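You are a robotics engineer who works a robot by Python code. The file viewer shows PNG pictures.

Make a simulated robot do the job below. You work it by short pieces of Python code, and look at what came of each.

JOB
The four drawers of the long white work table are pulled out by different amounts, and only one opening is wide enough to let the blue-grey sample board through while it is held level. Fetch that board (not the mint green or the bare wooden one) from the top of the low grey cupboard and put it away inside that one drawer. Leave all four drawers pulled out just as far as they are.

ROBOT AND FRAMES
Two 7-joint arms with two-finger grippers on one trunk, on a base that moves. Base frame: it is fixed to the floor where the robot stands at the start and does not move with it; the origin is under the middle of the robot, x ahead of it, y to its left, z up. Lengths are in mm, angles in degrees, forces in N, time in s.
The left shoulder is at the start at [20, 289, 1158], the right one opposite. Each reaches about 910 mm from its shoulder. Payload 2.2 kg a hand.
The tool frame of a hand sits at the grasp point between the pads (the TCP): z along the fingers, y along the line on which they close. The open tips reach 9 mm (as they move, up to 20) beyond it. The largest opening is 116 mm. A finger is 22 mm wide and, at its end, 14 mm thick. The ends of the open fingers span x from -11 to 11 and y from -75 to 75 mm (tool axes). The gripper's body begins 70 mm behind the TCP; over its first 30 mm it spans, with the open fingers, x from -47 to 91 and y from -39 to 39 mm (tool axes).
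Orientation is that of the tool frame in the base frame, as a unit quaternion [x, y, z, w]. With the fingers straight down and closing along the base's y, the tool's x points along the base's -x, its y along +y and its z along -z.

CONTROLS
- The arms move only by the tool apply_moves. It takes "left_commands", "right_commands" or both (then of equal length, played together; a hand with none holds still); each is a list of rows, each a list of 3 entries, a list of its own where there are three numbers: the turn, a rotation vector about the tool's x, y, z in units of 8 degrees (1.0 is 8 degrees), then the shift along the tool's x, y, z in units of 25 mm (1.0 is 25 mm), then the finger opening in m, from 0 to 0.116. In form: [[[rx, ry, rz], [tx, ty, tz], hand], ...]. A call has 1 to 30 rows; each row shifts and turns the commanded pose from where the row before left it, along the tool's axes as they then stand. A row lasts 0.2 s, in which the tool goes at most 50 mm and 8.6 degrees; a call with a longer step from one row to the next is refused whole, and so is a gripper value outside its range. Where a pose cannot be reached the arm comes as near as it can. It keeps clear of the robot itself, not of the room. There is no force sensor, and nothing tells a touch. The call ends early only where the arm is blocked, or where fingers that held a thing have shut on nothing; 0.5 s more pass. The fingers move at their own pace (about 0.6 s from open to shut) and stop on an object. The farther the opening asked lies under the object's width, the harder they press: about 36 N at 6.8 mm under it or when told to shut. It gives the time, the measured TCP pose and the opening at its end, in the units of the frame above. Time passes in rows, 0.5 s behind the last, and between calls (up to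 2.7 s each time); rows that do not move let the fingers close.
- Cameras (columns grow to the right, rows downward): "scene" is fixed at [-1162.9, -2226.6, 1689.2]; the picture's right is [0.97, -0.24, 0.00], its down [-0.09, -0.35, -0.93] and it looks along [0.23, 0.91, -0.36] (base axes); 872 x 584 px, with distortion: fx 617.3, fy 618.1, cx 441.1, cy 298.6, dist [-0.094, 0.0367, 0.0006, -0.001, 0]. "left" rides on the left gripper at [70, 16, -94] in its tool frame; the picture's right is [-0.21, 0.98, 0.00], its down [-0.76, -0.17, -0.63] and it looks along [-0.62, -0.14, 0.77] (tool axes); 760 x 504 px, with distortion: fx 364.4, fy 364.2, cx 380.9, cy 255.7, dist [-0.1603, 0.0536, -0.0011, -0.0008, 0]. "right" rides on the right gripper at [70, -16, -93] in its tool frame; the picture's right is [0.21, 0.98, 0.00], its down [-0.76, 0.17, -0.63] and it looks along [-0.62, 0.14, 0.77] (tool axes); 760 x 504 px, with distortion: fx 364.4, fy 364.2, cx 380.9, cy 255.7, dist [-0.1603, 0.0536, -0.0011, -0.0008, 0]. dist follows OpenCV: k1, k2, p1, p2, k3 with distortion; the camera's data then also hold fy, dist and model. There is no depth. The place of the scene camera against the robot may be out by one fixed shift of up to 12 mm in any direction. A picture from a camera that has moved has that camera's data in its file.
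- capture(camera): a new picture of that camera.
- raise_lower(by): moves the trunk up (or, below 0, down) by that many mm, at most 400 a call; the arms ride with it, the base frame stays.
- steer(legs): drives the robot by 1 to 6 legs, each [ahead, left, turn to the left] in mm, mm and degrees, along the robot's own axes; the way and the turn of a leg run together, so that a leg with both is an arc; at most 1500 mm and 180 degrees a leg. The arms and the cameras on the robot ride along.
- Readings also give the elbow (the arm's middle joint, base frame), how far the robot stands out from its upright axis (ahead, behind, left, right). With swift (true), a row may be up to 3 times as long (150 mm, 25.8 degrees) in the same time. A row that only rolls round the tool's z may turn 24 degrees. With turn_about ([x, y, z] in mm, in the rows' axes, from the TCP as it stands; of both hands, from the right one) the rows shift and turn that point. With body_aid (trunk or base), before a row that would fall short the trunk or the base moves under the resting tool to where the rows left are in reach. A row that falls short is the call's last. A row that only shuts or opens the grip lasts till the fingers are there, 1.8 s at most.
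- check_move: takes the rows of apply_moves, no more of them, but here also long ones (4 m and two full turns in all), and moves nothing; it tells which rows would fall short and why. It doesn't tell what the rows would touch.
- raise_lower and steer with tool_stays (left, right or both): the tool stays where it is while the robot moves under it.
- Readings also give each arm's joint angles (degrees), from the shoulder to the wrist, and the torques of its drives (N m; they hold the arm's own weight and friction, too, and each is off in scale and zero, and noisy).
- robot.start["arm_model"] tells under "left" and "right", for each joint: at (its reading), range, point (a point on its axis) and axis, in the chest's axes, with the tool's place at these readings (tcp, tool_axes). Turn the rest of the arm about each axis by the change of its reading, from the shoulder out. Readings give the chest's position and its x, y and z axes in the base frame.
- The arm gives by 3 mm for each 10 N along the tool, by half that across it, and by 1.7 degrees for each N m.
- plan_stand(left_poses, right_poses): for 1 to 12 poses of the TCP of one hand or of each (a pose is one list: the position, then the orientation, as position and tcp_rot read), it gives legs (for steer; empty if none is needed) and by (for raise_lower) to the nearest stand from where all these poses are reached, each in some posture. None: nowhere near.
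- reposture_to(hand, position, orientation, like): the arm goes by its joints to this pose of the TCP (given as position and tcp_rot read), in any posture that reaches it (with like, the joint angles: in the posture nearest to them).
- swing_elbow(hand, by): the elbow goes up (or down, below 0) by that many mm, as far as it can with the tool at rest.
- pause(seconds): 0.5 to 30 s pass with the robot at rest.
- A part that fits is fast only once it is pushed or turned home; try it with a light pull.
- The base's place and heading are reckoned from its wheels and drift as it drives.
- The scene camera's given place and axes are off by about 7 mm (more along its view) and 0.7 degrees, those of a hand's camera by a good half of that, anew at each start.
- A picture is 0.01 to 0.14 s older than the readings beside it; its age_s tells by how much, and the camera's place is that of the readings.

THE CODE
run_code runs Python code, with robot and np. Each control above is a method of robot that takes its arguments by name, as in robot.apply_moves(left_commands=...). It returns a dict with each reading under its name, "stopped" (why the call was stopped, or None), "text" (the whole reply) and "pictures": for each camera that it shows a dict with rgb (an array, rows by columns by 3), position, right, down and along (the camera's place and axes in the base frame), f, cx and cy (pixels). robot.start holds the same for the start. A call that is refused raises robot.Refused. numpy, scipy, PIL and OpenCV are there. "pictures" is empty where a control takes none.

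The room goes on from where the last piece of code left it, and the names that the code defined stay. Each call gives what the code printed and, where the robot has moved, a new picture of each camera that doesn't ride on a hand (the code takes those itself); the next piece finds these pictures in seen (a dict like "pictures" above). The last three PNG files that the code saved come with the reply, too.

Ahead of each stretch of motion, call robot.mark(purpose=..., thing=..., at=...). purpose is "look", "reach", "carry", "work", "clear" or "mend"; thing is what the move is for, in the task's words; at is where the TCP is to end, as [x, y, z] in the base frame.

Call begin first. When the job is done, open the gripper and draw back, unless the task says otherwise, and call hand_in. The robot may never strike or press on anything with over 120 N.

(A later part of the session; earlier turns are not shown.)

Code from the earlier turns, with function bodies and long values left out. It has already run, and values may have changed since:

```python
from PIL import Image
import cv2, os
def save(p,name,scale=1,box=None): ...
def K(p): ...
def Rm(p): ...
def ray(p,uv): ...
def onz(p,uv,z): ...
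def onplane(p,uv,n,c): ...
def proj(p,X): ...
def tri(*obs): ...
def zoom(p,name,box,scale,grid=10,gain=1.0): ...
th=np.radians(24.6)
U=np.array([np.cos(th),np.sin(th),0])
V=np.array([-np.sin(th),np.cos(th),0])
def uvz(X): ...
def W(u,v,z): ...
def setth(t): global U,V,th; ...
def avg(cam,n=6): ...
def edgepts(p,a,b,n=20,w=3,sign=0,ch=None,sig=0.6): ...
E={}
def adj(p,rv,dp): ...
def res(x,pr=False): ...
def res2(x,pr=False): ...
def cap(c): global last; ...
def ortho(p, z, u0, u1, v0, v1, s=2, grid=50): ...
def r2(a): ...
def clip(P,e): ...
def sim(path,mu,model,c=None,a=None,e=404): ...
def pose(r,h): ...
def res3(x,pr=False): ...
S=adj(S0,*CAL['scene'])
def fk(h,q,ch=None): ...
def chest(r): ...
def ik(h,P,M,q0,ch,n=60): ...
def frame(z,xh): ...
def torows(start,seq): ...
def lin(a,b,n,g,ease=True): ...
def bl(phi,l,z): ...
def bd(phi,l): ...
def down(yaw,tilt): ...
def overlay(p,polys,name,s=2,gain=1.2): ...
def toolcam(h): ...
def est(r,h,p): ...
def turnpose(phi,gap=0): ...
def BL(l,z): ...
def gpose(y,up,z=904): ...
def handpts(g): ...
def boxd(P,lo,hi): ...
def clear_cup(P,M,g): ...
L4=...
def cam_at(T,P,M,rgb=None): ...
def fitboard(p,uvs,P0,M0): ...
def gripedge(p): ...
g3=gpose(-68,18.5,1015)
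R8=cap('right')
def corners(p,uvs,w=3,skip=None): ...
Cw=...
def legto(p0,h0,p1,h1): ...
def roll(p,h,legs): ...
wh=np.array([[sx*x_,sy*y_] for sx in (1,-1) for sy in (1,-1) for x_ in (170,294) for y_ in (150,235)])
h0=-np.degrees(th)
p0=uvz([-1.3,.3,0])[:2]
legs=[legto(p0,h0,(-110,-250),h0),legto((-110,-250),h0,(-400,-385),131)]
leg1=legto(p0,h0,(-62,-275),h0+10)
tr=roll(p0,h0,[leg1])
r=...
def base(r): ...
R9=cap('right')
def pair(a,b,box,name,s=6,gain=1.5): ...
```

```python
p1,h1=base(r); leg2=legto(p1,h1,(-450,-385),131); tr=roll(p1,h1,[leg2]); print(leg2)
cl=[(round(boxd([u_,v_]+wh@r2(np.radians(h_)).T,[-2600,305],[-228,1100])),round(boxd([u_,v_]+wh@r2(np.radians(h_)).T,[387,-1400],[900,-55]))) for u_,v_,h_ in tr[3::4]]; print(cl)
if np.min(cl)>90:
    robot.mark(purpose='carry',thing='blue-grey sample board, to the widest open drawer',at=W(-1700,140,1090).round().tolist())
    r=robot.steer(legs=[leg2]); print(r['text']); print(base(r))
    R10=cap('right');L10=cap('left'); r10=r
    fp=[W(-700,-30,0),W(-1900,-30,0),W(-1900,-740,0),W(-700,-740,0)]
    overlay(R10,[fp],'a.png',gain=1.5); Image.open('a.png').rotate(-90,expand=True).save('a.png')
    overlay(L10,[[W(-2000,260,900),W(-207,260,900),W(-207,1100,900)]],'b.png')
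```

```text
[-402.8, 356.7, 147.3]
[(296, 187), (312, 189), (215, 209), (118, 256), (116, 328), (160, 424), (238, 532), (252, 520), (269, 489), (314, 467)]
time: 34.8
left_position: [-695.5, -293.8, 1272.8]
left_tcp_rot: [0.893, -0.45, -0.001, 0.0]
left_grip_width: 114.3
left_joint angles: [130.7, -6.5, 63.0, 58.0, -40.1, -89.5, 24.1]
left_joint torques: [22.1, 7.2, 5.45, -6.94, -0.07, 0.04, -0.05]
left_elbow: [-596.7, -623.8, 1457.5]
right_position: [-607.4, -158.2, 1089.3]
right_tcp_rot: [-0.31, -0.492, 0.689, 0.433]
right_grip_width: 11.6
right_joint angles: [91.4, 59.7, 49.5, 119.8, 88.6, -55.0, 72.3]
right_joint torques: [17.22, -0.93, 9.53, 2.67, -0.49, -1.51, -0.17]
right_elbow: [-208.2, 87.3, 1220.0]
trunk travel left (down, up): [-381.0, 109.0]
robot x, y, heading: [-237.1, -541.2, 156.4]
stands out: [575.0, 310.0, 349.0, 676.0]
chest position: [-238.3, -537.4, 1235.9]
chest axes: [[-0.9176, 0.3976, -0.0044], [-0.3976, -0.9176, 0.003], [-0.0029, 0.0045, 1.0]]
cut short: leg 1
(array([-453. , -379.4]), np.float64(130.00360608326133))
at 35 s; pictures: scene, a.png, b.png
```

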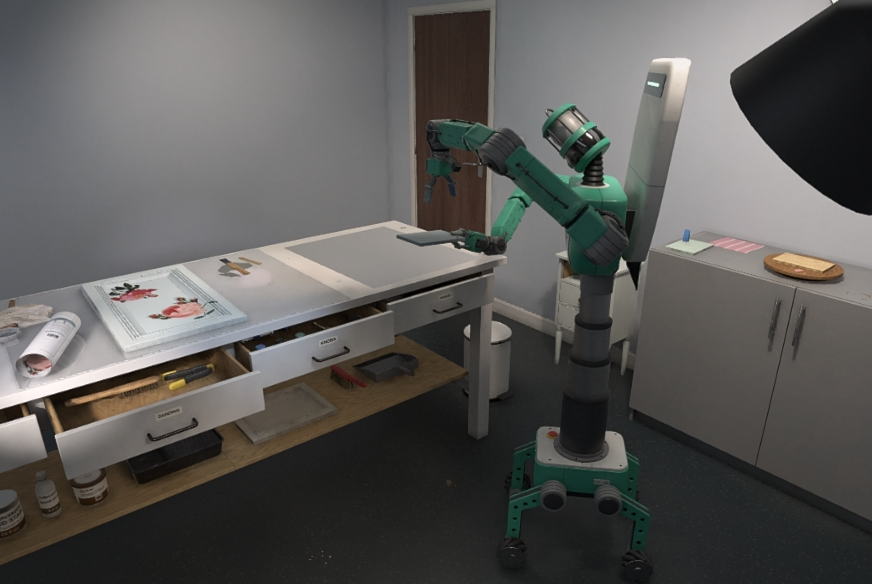

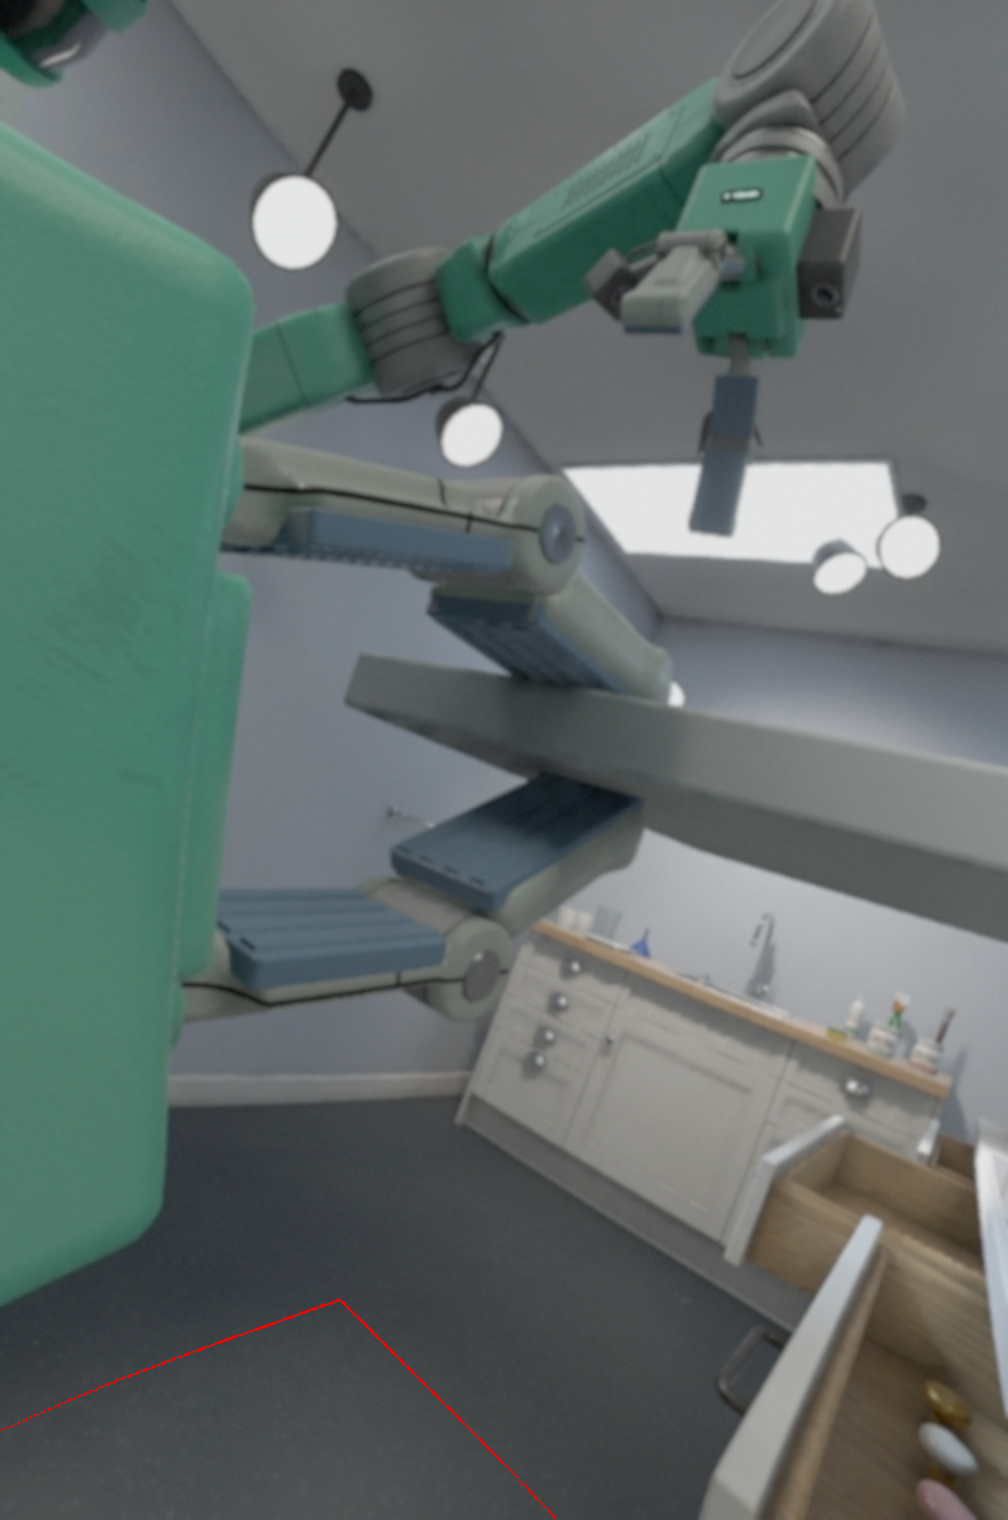

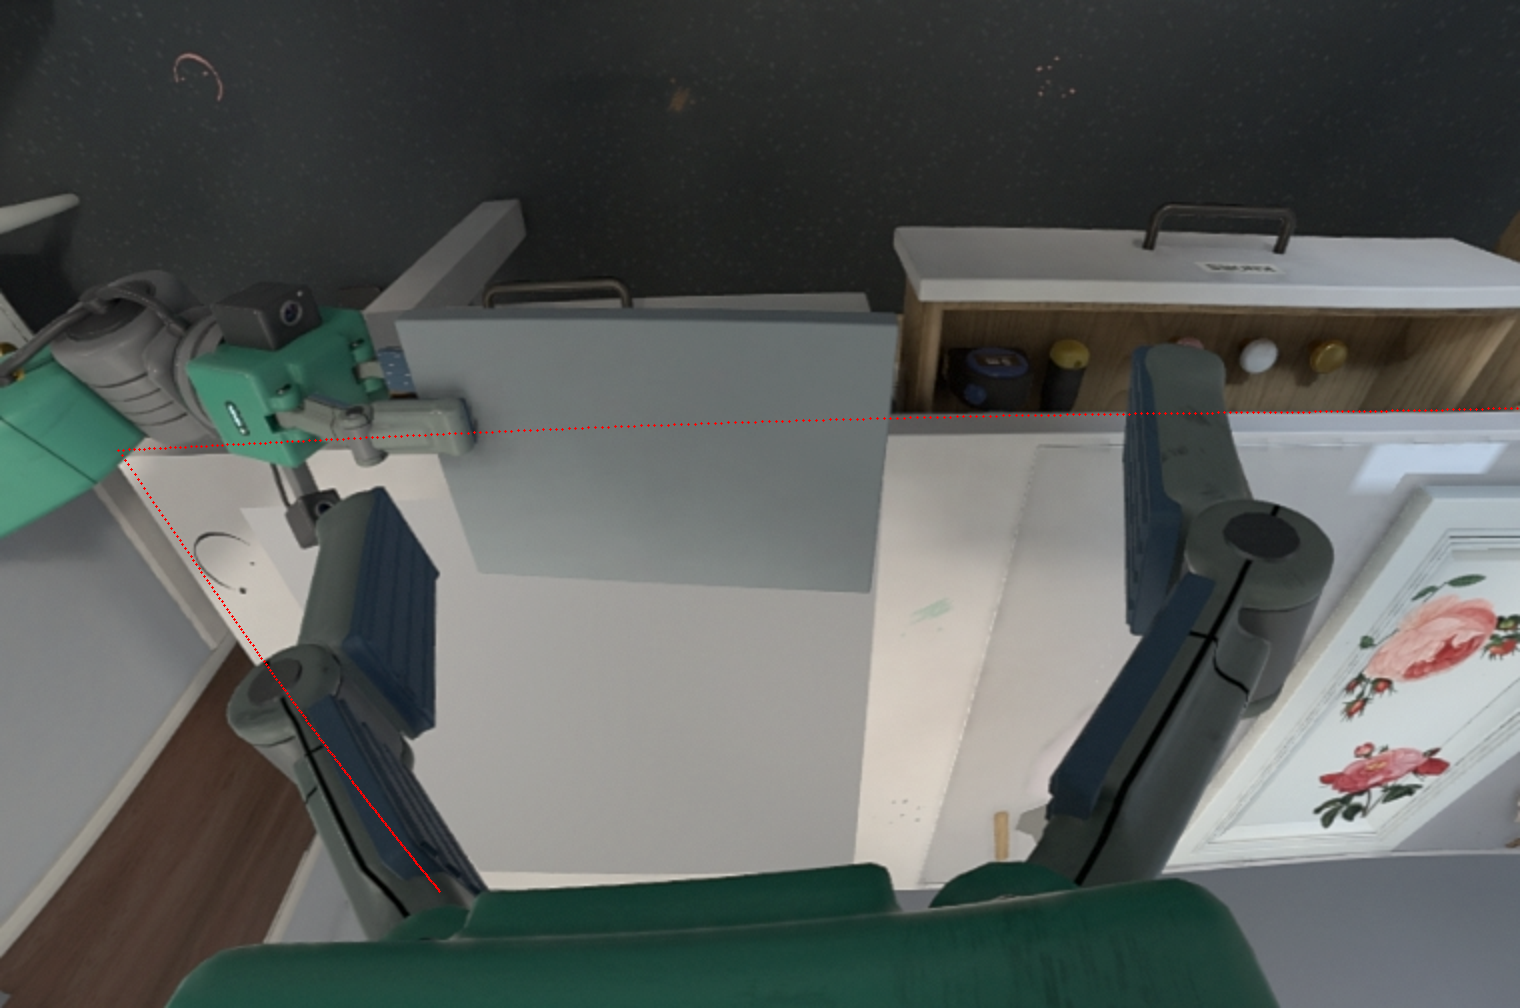

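```python
print(r10['stopped'])
S10=cap('scene')
zoom(R10,'a.png',(540,0,760,170),7,20,1.4); zoom(L10,'b.png',(430,90,760,240),5,20,1.3); zoom(S10,'c.png',(385,150,520,275),10,10,1.3)
t,M=pose(r10,'left'); print([proj(S10,t+M@[0,y,8]).round(1).tolist() for y in (-70,70)])
Bt=(Cw-g3[0])@g3[1]
t,M=pose(r10,'right'); print(proj(S10,t+Bt@M.T))
```

```text
None
[[453.1, 194.1], [425.4, 201.0]]
[[465.8 237.3]
 [441.1 229.2]
 [396.6 233.7]
 [420.5 242.5]]
at 35 s; pictures: a.png, b.png, c.png
```

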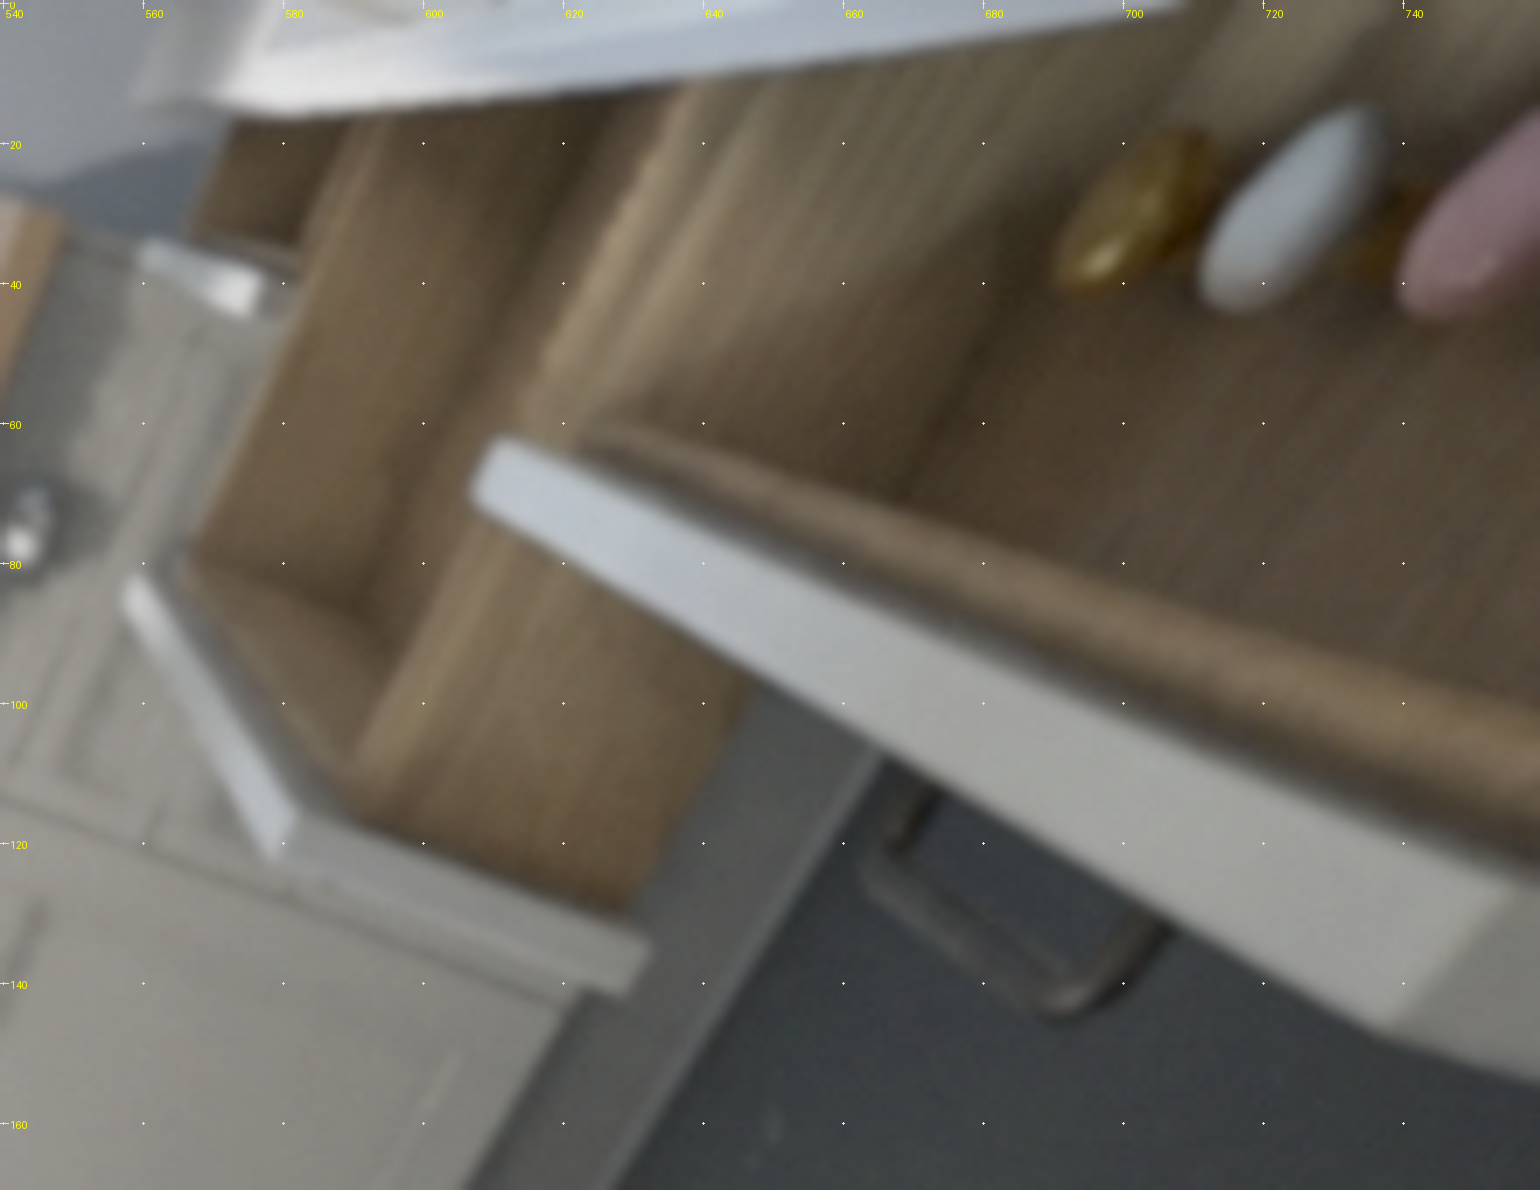

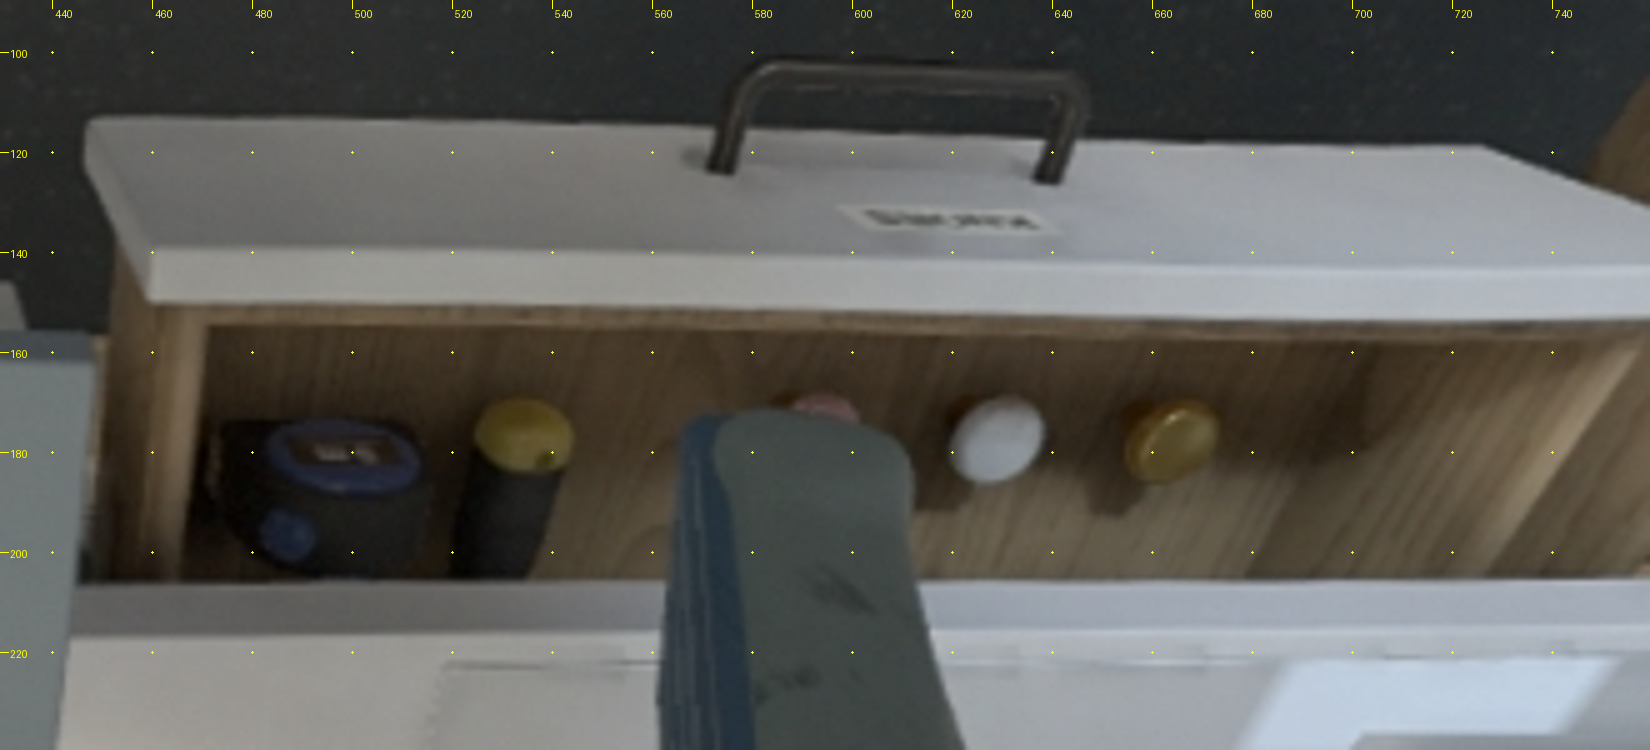

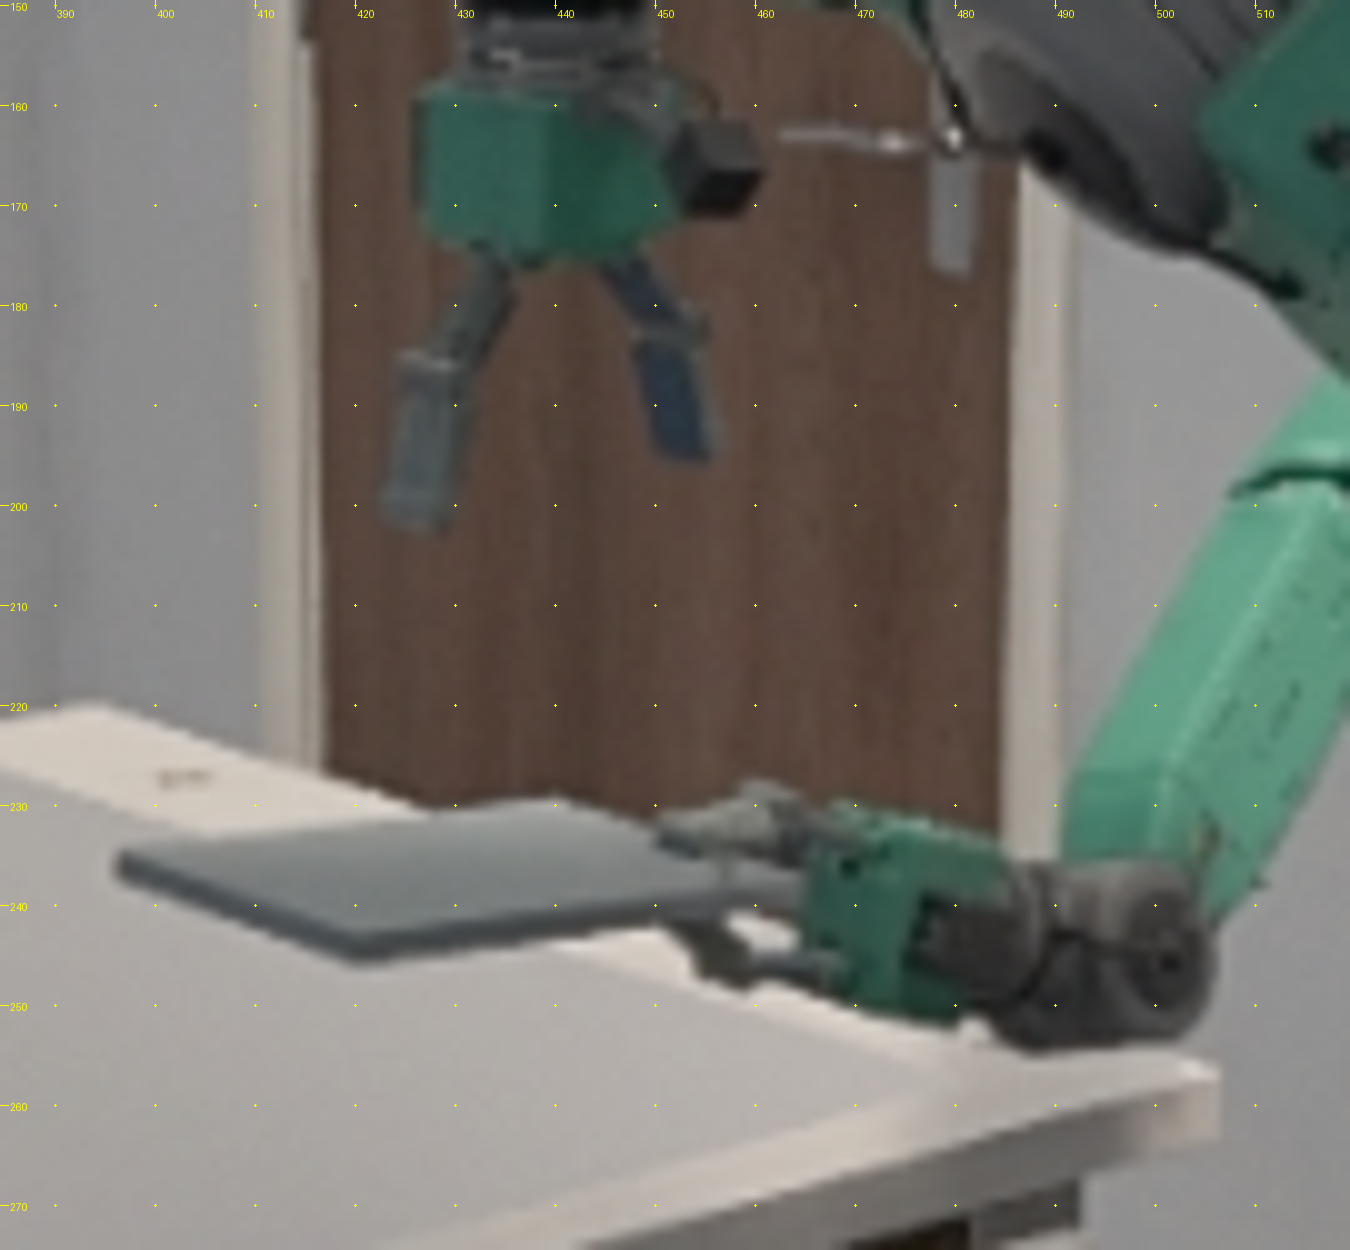

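```python
def T(*o):
    X,e=tri(*o); return uvz(X).round(1).tolist(),e
print('d2 front top right outer',T((L10,(459.5,139.5)),(R10,(738,146.5))),T((L10,(459.5,139.5)),(R10,(738,146.5)),(S,(392.7,311))))
print('d2 front top right inner',T((L10,(459,149.7)),(R10,(756,126.5))))
print('d2 bottom right outer',T((L10,(447,113)),(S,(394,343))))
print('d2 front top left outer',T((R10,(606,70.5)),(S,(251,354.5))))
print('d3 top right outer',T((R10,(578.5,122.5)),(S,(259.5,371.5))),'bottom',T((R10,(628.5,142)),(S,(264.5,408.7))))
print('d3 top left outer',T((R10,(556.7,85.5)),(S,(55.5,436.5))))
print('table corner',T((L10,(58.5,229)),(S,(506.3,256.7))))
for z in (890,900,910): print(z,[uvz(onz(L10,uv,z)) for uv in [(58.5,229),(450,216.7),(550,215.7),(750,214.7)]],[uvz(onz(L10,uv,z-32)) for uv in [(450,206.3),(750,205)]],uvz(onz(R10,(640,10),z-32)))
```

```text
d2 front top right outer ([-865.4, 167.1, 860.6], [1.1, 1.1]) ([-867.1, 167.3, 857.9], [2.0, 1.6, 1.5])
d2 front top right inner ([-866.2, 183.3, 859.9], [0.8, 0.8])
d2 bottom right outer ([-866.6, 168.0, 732.0], [1.3, 1.3])
d2 front top left outer ([-1398.5, 168.3, 859.4], [4.7, 4.7])
d3 top right outer ([-1424.9, 49.5, 857.8], [3.1, 3.1]) bottom ([-1424.9, 48.3, 734.8], [3.4, 3.4])
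d3 top left outer ([-1956.8, 55.1, 860.3], [6.1, 6.1])
table corner ([-192.9, 272.3, 894.0], [0.4, 0.4])
890 [array([-188.6,  275. ,  890. ]), array([-855.7,  280.8,  890. ]), array([-1017.2,   282.8,   890. ]), array([-1385.7,   288. ,   890. ])] [array([-860.7,  281.5,  858. ]), array([-1414.2,   288.3,   858. ])] [-1401.9   284.2   858. ]
900 [array([-200.6,  268.6,  900. ]), array([-853.7,  274.4,  900. ]), array([-1011.7,   276.3,   900. ]), array([-1372.4,   281.4,   900. ])] [array([-858.7,  275.5,  868. ]), array([-1401.2,   282.1,   868. ])] [-1359.5   280.    868. ]
910 [array([-212.7,  262.3,  910. ]), array([-851.6,  267.9,  910. ]), array([-1006.2,   269.8,   910. ]), array([-1359.1,   274.8,   910. ])] [array([-856.7,  269.4,  878. ]), array([-1388.2,   275.9,   878. ])] [-1317.1   275.8   878. ]
at 35 s; pictures: none, as the robot has not moved
```

```python
p2,h2=base(r10); leg3=legto(p2,h2,(-1515,-378),h2); print(leg3)
robot.mark(purpose='carry',thing='blue-grey sample board, to the widest open drawer',at=W(-1676,130,1090).round().tolist())
r=robot.steer(legs=[leg3]); print(r['text']); print(base(r),uvz(r['right_position']))
R11=cap('right');L11=cap('left');S11=cap('scene'); r11=r
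overlay(R11,[],'a.png',gain=1.4); Image.open('a.png').rotate(-90,expand=True).save('a.png')
overlay(L11,[],'b.png')
```

```text
[683.7, 812.6, 0.0]
time: 40.9
left_position: [-1661.0, -770.6, 1271.3]
left_tcp_rot: [0.893, -0.45, -0.001, 0.0]
left_grip_width: 114.3
left_joint angles: [130.7, -6.3, 63.0, 58.2, -40.1, -89.4, 24.1]
left_joint torques: [21.54, 6.71, 5.84, -6.84, -0.02, 0.03, -0.09]
left_elbow: [-1566.9, -1100.8, 1457.0]
right_position: [-1572.5, -633.4, 1090.6]
right_tcp_rot: [-0.309, -0.492, 0.689, 0.433]
right_grip_width: 11.6
right_joint angles: [91.4, 59.6, 49.6, 119.8, 88.7, -55.0, 72.2]
right_joint torques: [16.28, -0.95, 8.82, 2.3, -0.51, -1.63, -0.19]
right_elbow: [-1173.1, -387.6, 1220.5]
trunk travel left (down, up): [-381.0, 109.0]
robot x, y, heading: [-1202.9, -1017.2, 156.5]
stands out: [574.0, 308.0, 348.0, 675.0]
chest position: [-1205.3, -1012.1, 1236.0]
chest axes: [[-0.9174, 0.3979, -0.0042], [-0.398, -0.9174, 0.003], [-0.0027, 0.0044, 1.0]]
(array([-1529.7,  -376.4]), np.float64(130.10360608326133)) [-1690.1   131.7  1090.6]
at 41 s; pictures: scene, a.png, b.png
```

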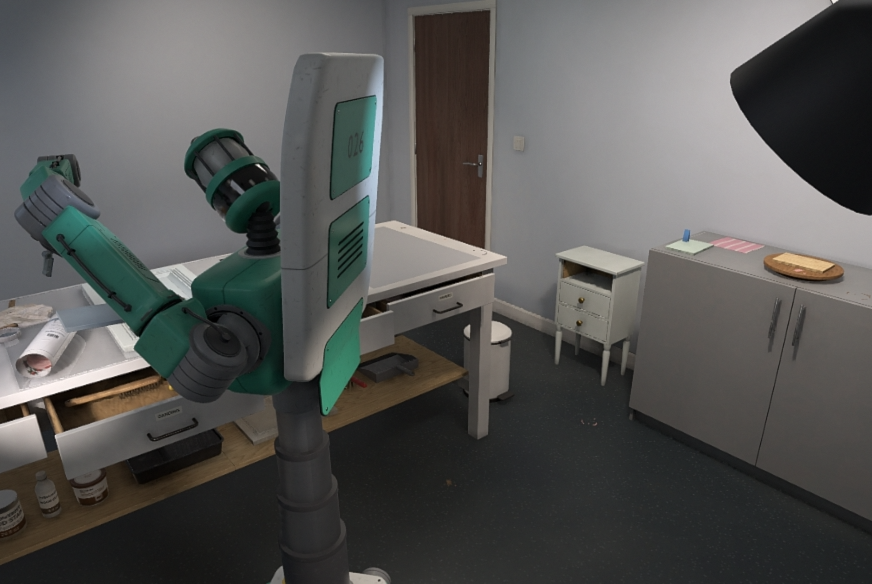

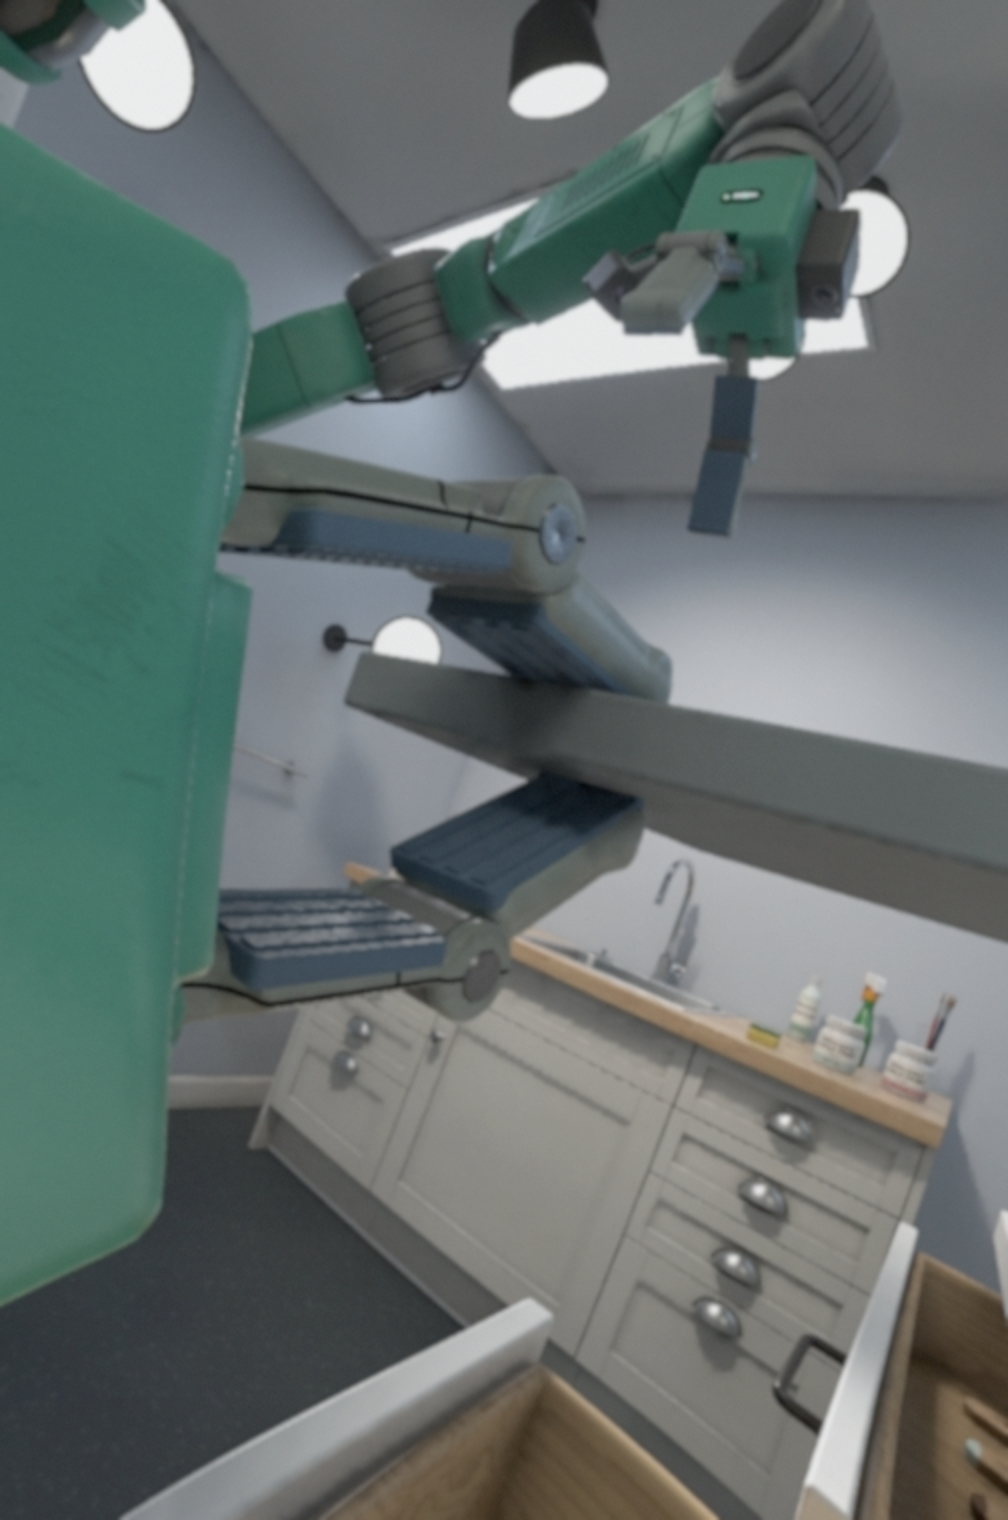

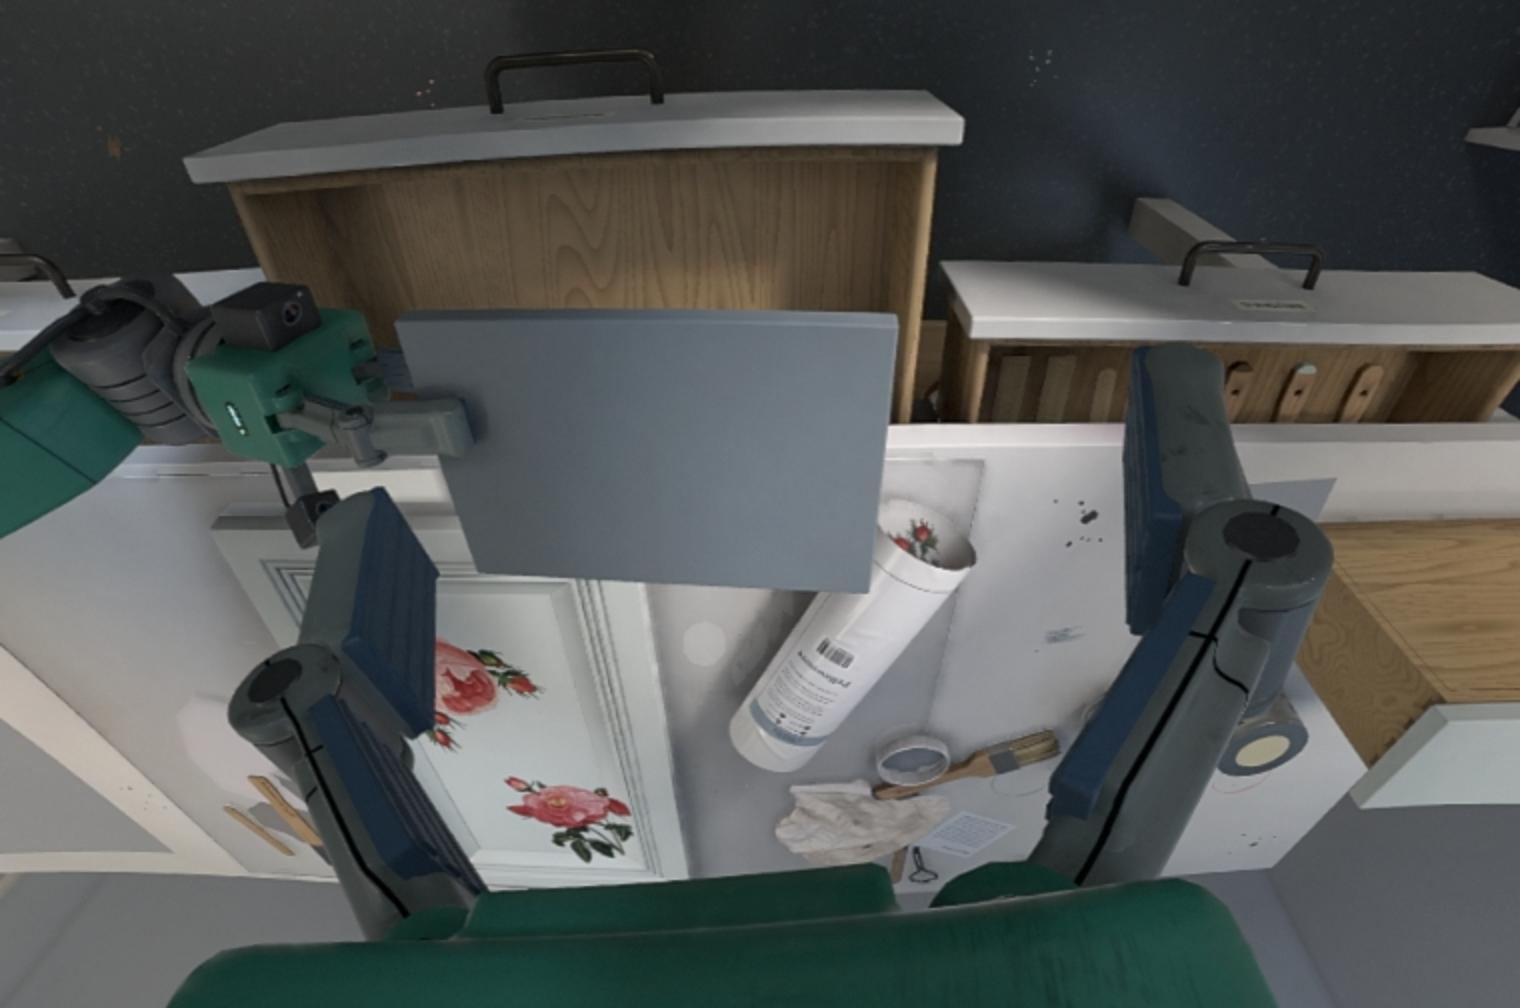

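```python
zoom(L11,'a.png',(400,30,560,240),7,20,1.5)
zoom(L11,'b.png',(70,45,270,245),7,20,1.6)
zoom(R11,'c.png',(590,0,760,290),5,20,1.6)
```

```text
at 41 s; pictures: a.png, b.png, c.png
```

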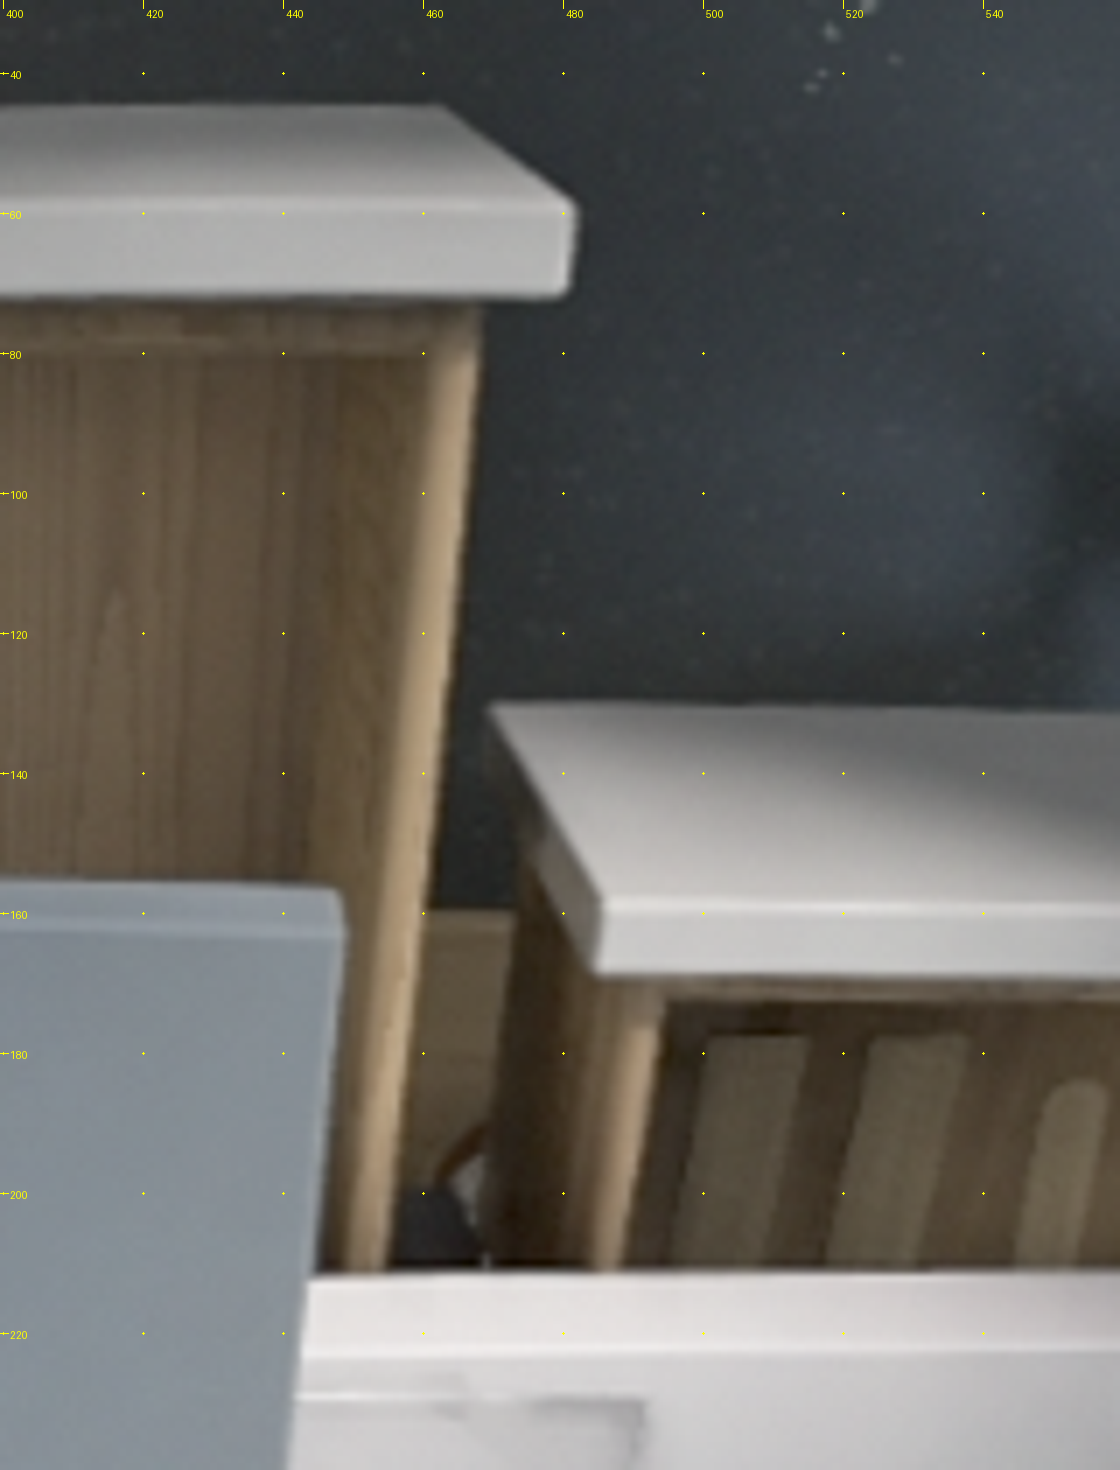

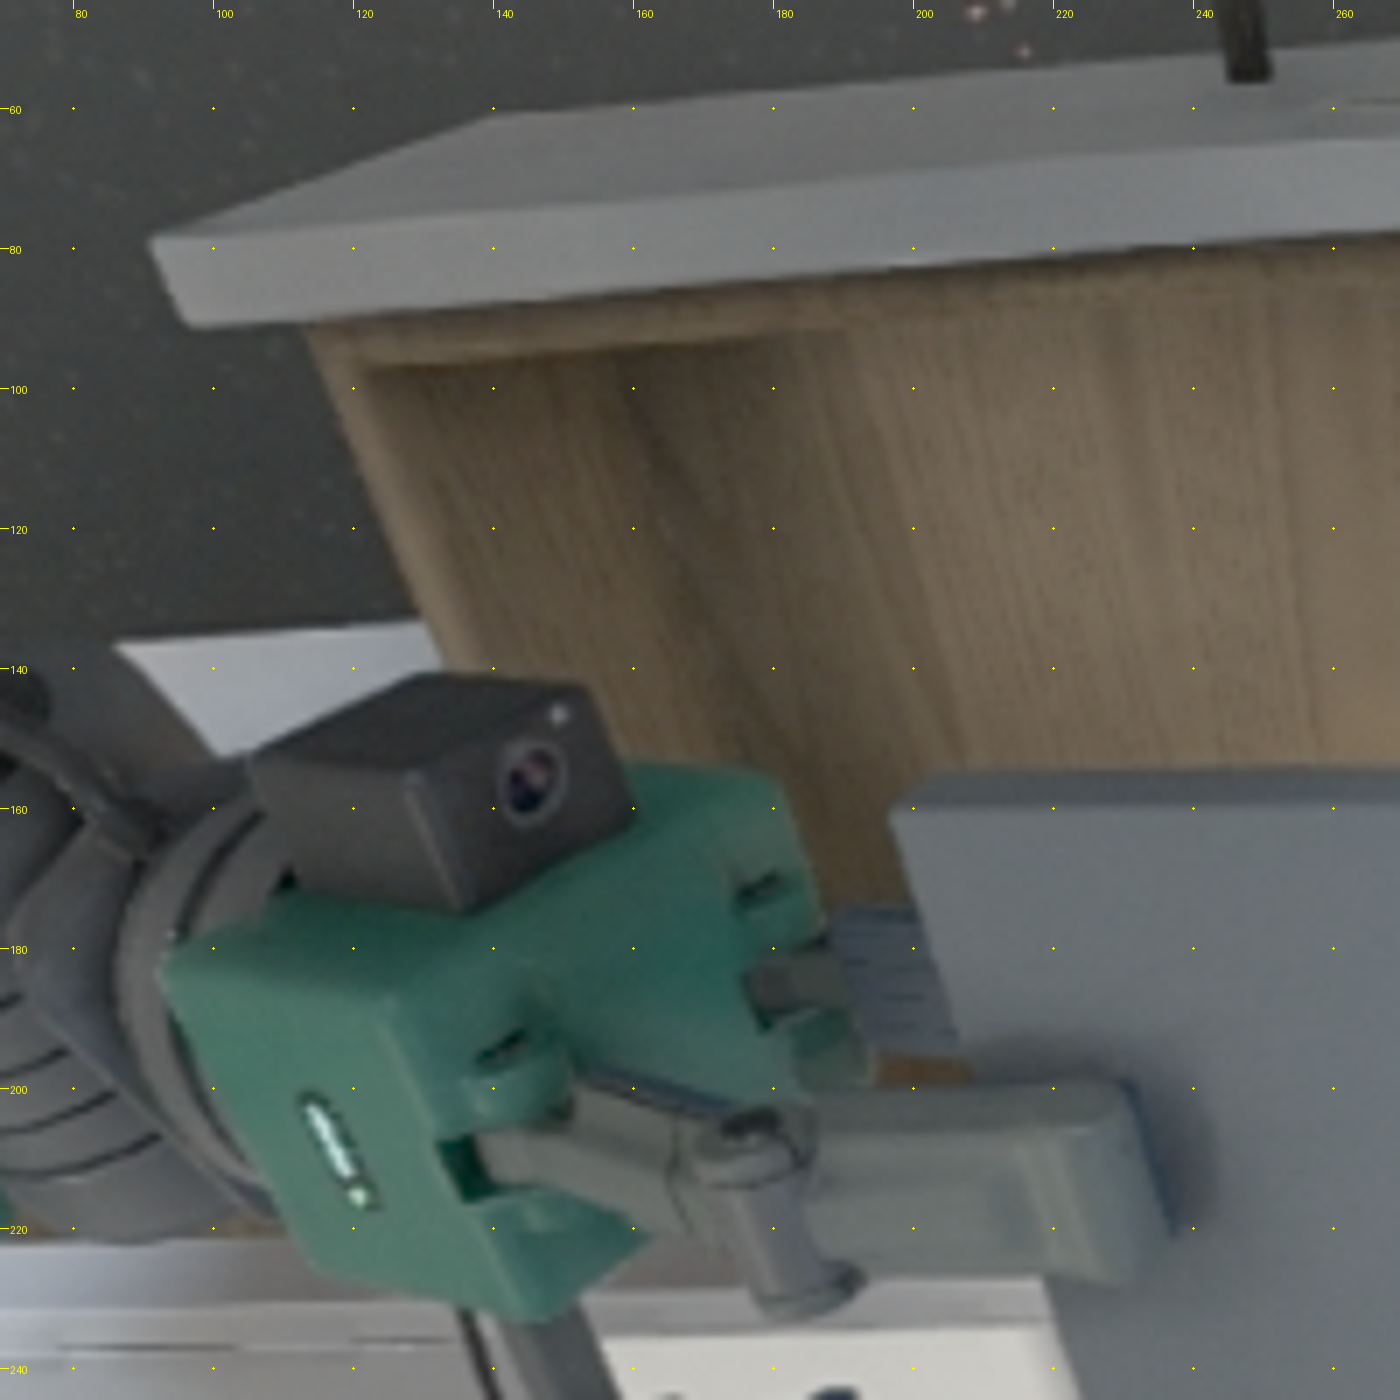

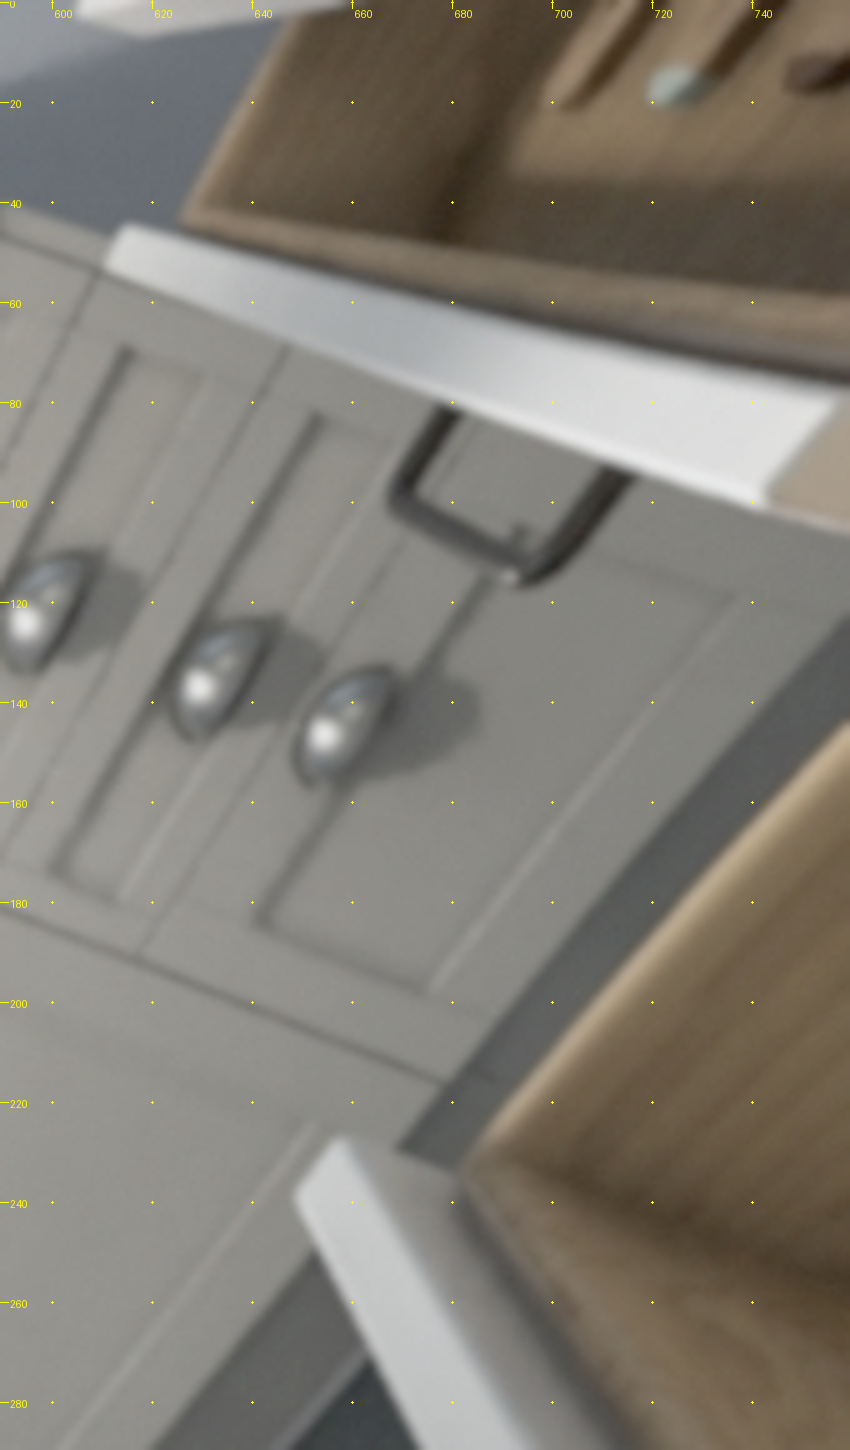

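```python
print('d3 top left outer',T((L11,(482.3,58.5)),(R11,(648,238.5))),'inner',T((L11,(480.7,72.2)),(R11,(658,226.5))))
print('d4 top right outer',T((L11,(486,158.5)),(R11,(741.5,100))),T((L11,(484.3,168.7)),(R11,(759.5,77))))
print('box corner',T((L11,(461,80)),(R11,(688,233.5))))
ZF=859
a=uvz(onz(L11,(482.3,58.5),ZF)); b=uvz(onz(L11,(90.5,78.5),ZF)); print(a,b,np.linalg.norm(a-b),np.degrees(np.arctan2(*(b-a)[[1,0]])))
ze=896
e1=uvz(onz(L11,(75,231.3),ze)); e2=uvz(onz(L11,(550,222.3),ze)); print(e1,e2,np.degrees(np.arctan2(*(e1-e2)[[1,0]])))
print('under',uvz(onplane(L11,(75,222.3),V,e1[1])),uvz(onplane(L11,(550,211.2),V,e2[1])))
print('front bottom',uvz(onplane(L11,(463,44.5),V,a[1])),uvz(onplane(L11,(139,61.3),V,b[1])))
for zw in (838,843,848):
    li=uvz(onz(L11,(461,80),zw)); li2=uvz(onz(L11,(448.5,208),zw)); ri=uvz(onz(L11,(121.5,97),zw)); print(zw,li,li2,ri,'outer',uvz(onz(L11,(468,80),zw)),uvz(onz(L11,(115,97),zw)))
    print('   floor L',[uvz(onplane(L11,uv,U,li[0])) for uv in [(448,82),(442,150)]],'R',[uvz(onplane(L11,uv,U,ri[0])) for uv in [(158,100),(179,150)]])
```

```text
d3 top left outer ([-1963.9, 60.5, 860.7], [1.4, 1.4]) inner ([-1963.2, 77.2, 860.5], [1.9, 1.9])
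d4 top right outer ([-1985.4, 201.1, 859.7], [1.2, 1.2]) ([-1984.8, 218.0, 860.8], [0.4, 0.4])
box corner ([-1940.7, 89.9, 844.9], [2.7, 2.7])
[-1965.     62.1   859. ] [-1433.3    53.9   859. ] 531.7675209053112 -0.8794790974508376
[-1301.5   279.9   896. ] [-2094.1   295.3   896. ] -1.1130620213593618
under [-1279.6   279.9   866.5] [-2106.6   295.3   863.3]
front bottom [-1964.5    62.1   731.6] [-1433.4    53.9   734.8]
838 [-1943.5    93.9   838. ] [-1939.5   300.7   838. ] [-1451.9    86.1   838. ] outer [-1953.2    93.9   838. ] [-1441.6    85.1   838. ]
   floor L [array([-1943.5,   120.2,   732.7]), array([-1943.5,   250.6,   709.3])] R [array([-1451.9,   115.5,   749.5]), array([-1451.9,   211.6,   739.2])]
843 [-1942.4    92.8   843. ] [-1938.6   297.6   843. ] [-1455.6    85.    843. ] outer [-1952.1    92.8   843. ] [-1445.4    84.1   843. ]
   floor L [array([-1942.4,   118.8,   738.7]), array([-1942.4,   248. ,   715.5])] R [array([-1455.6,   114.2,   755.3]), array([-1455.6,   209.4,   745.1])]
848 [-1941.4    91.7   848. ] [-1937.6   294.6   848. ] [-1459.2    84.    848. ] outer [-1951.     91.7   848. ] [-1449.2    83.1   848. ]
   floor L [array([-1941.4,   117.5,   744.7]), array([-1941.4,   245.4,   721.7])] R [array([-1459.2,   112.9,   761.2]), array([-1459.2,   207.2,   751.1])]
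at 41 s; pictures: none, as the robot has not moved
```

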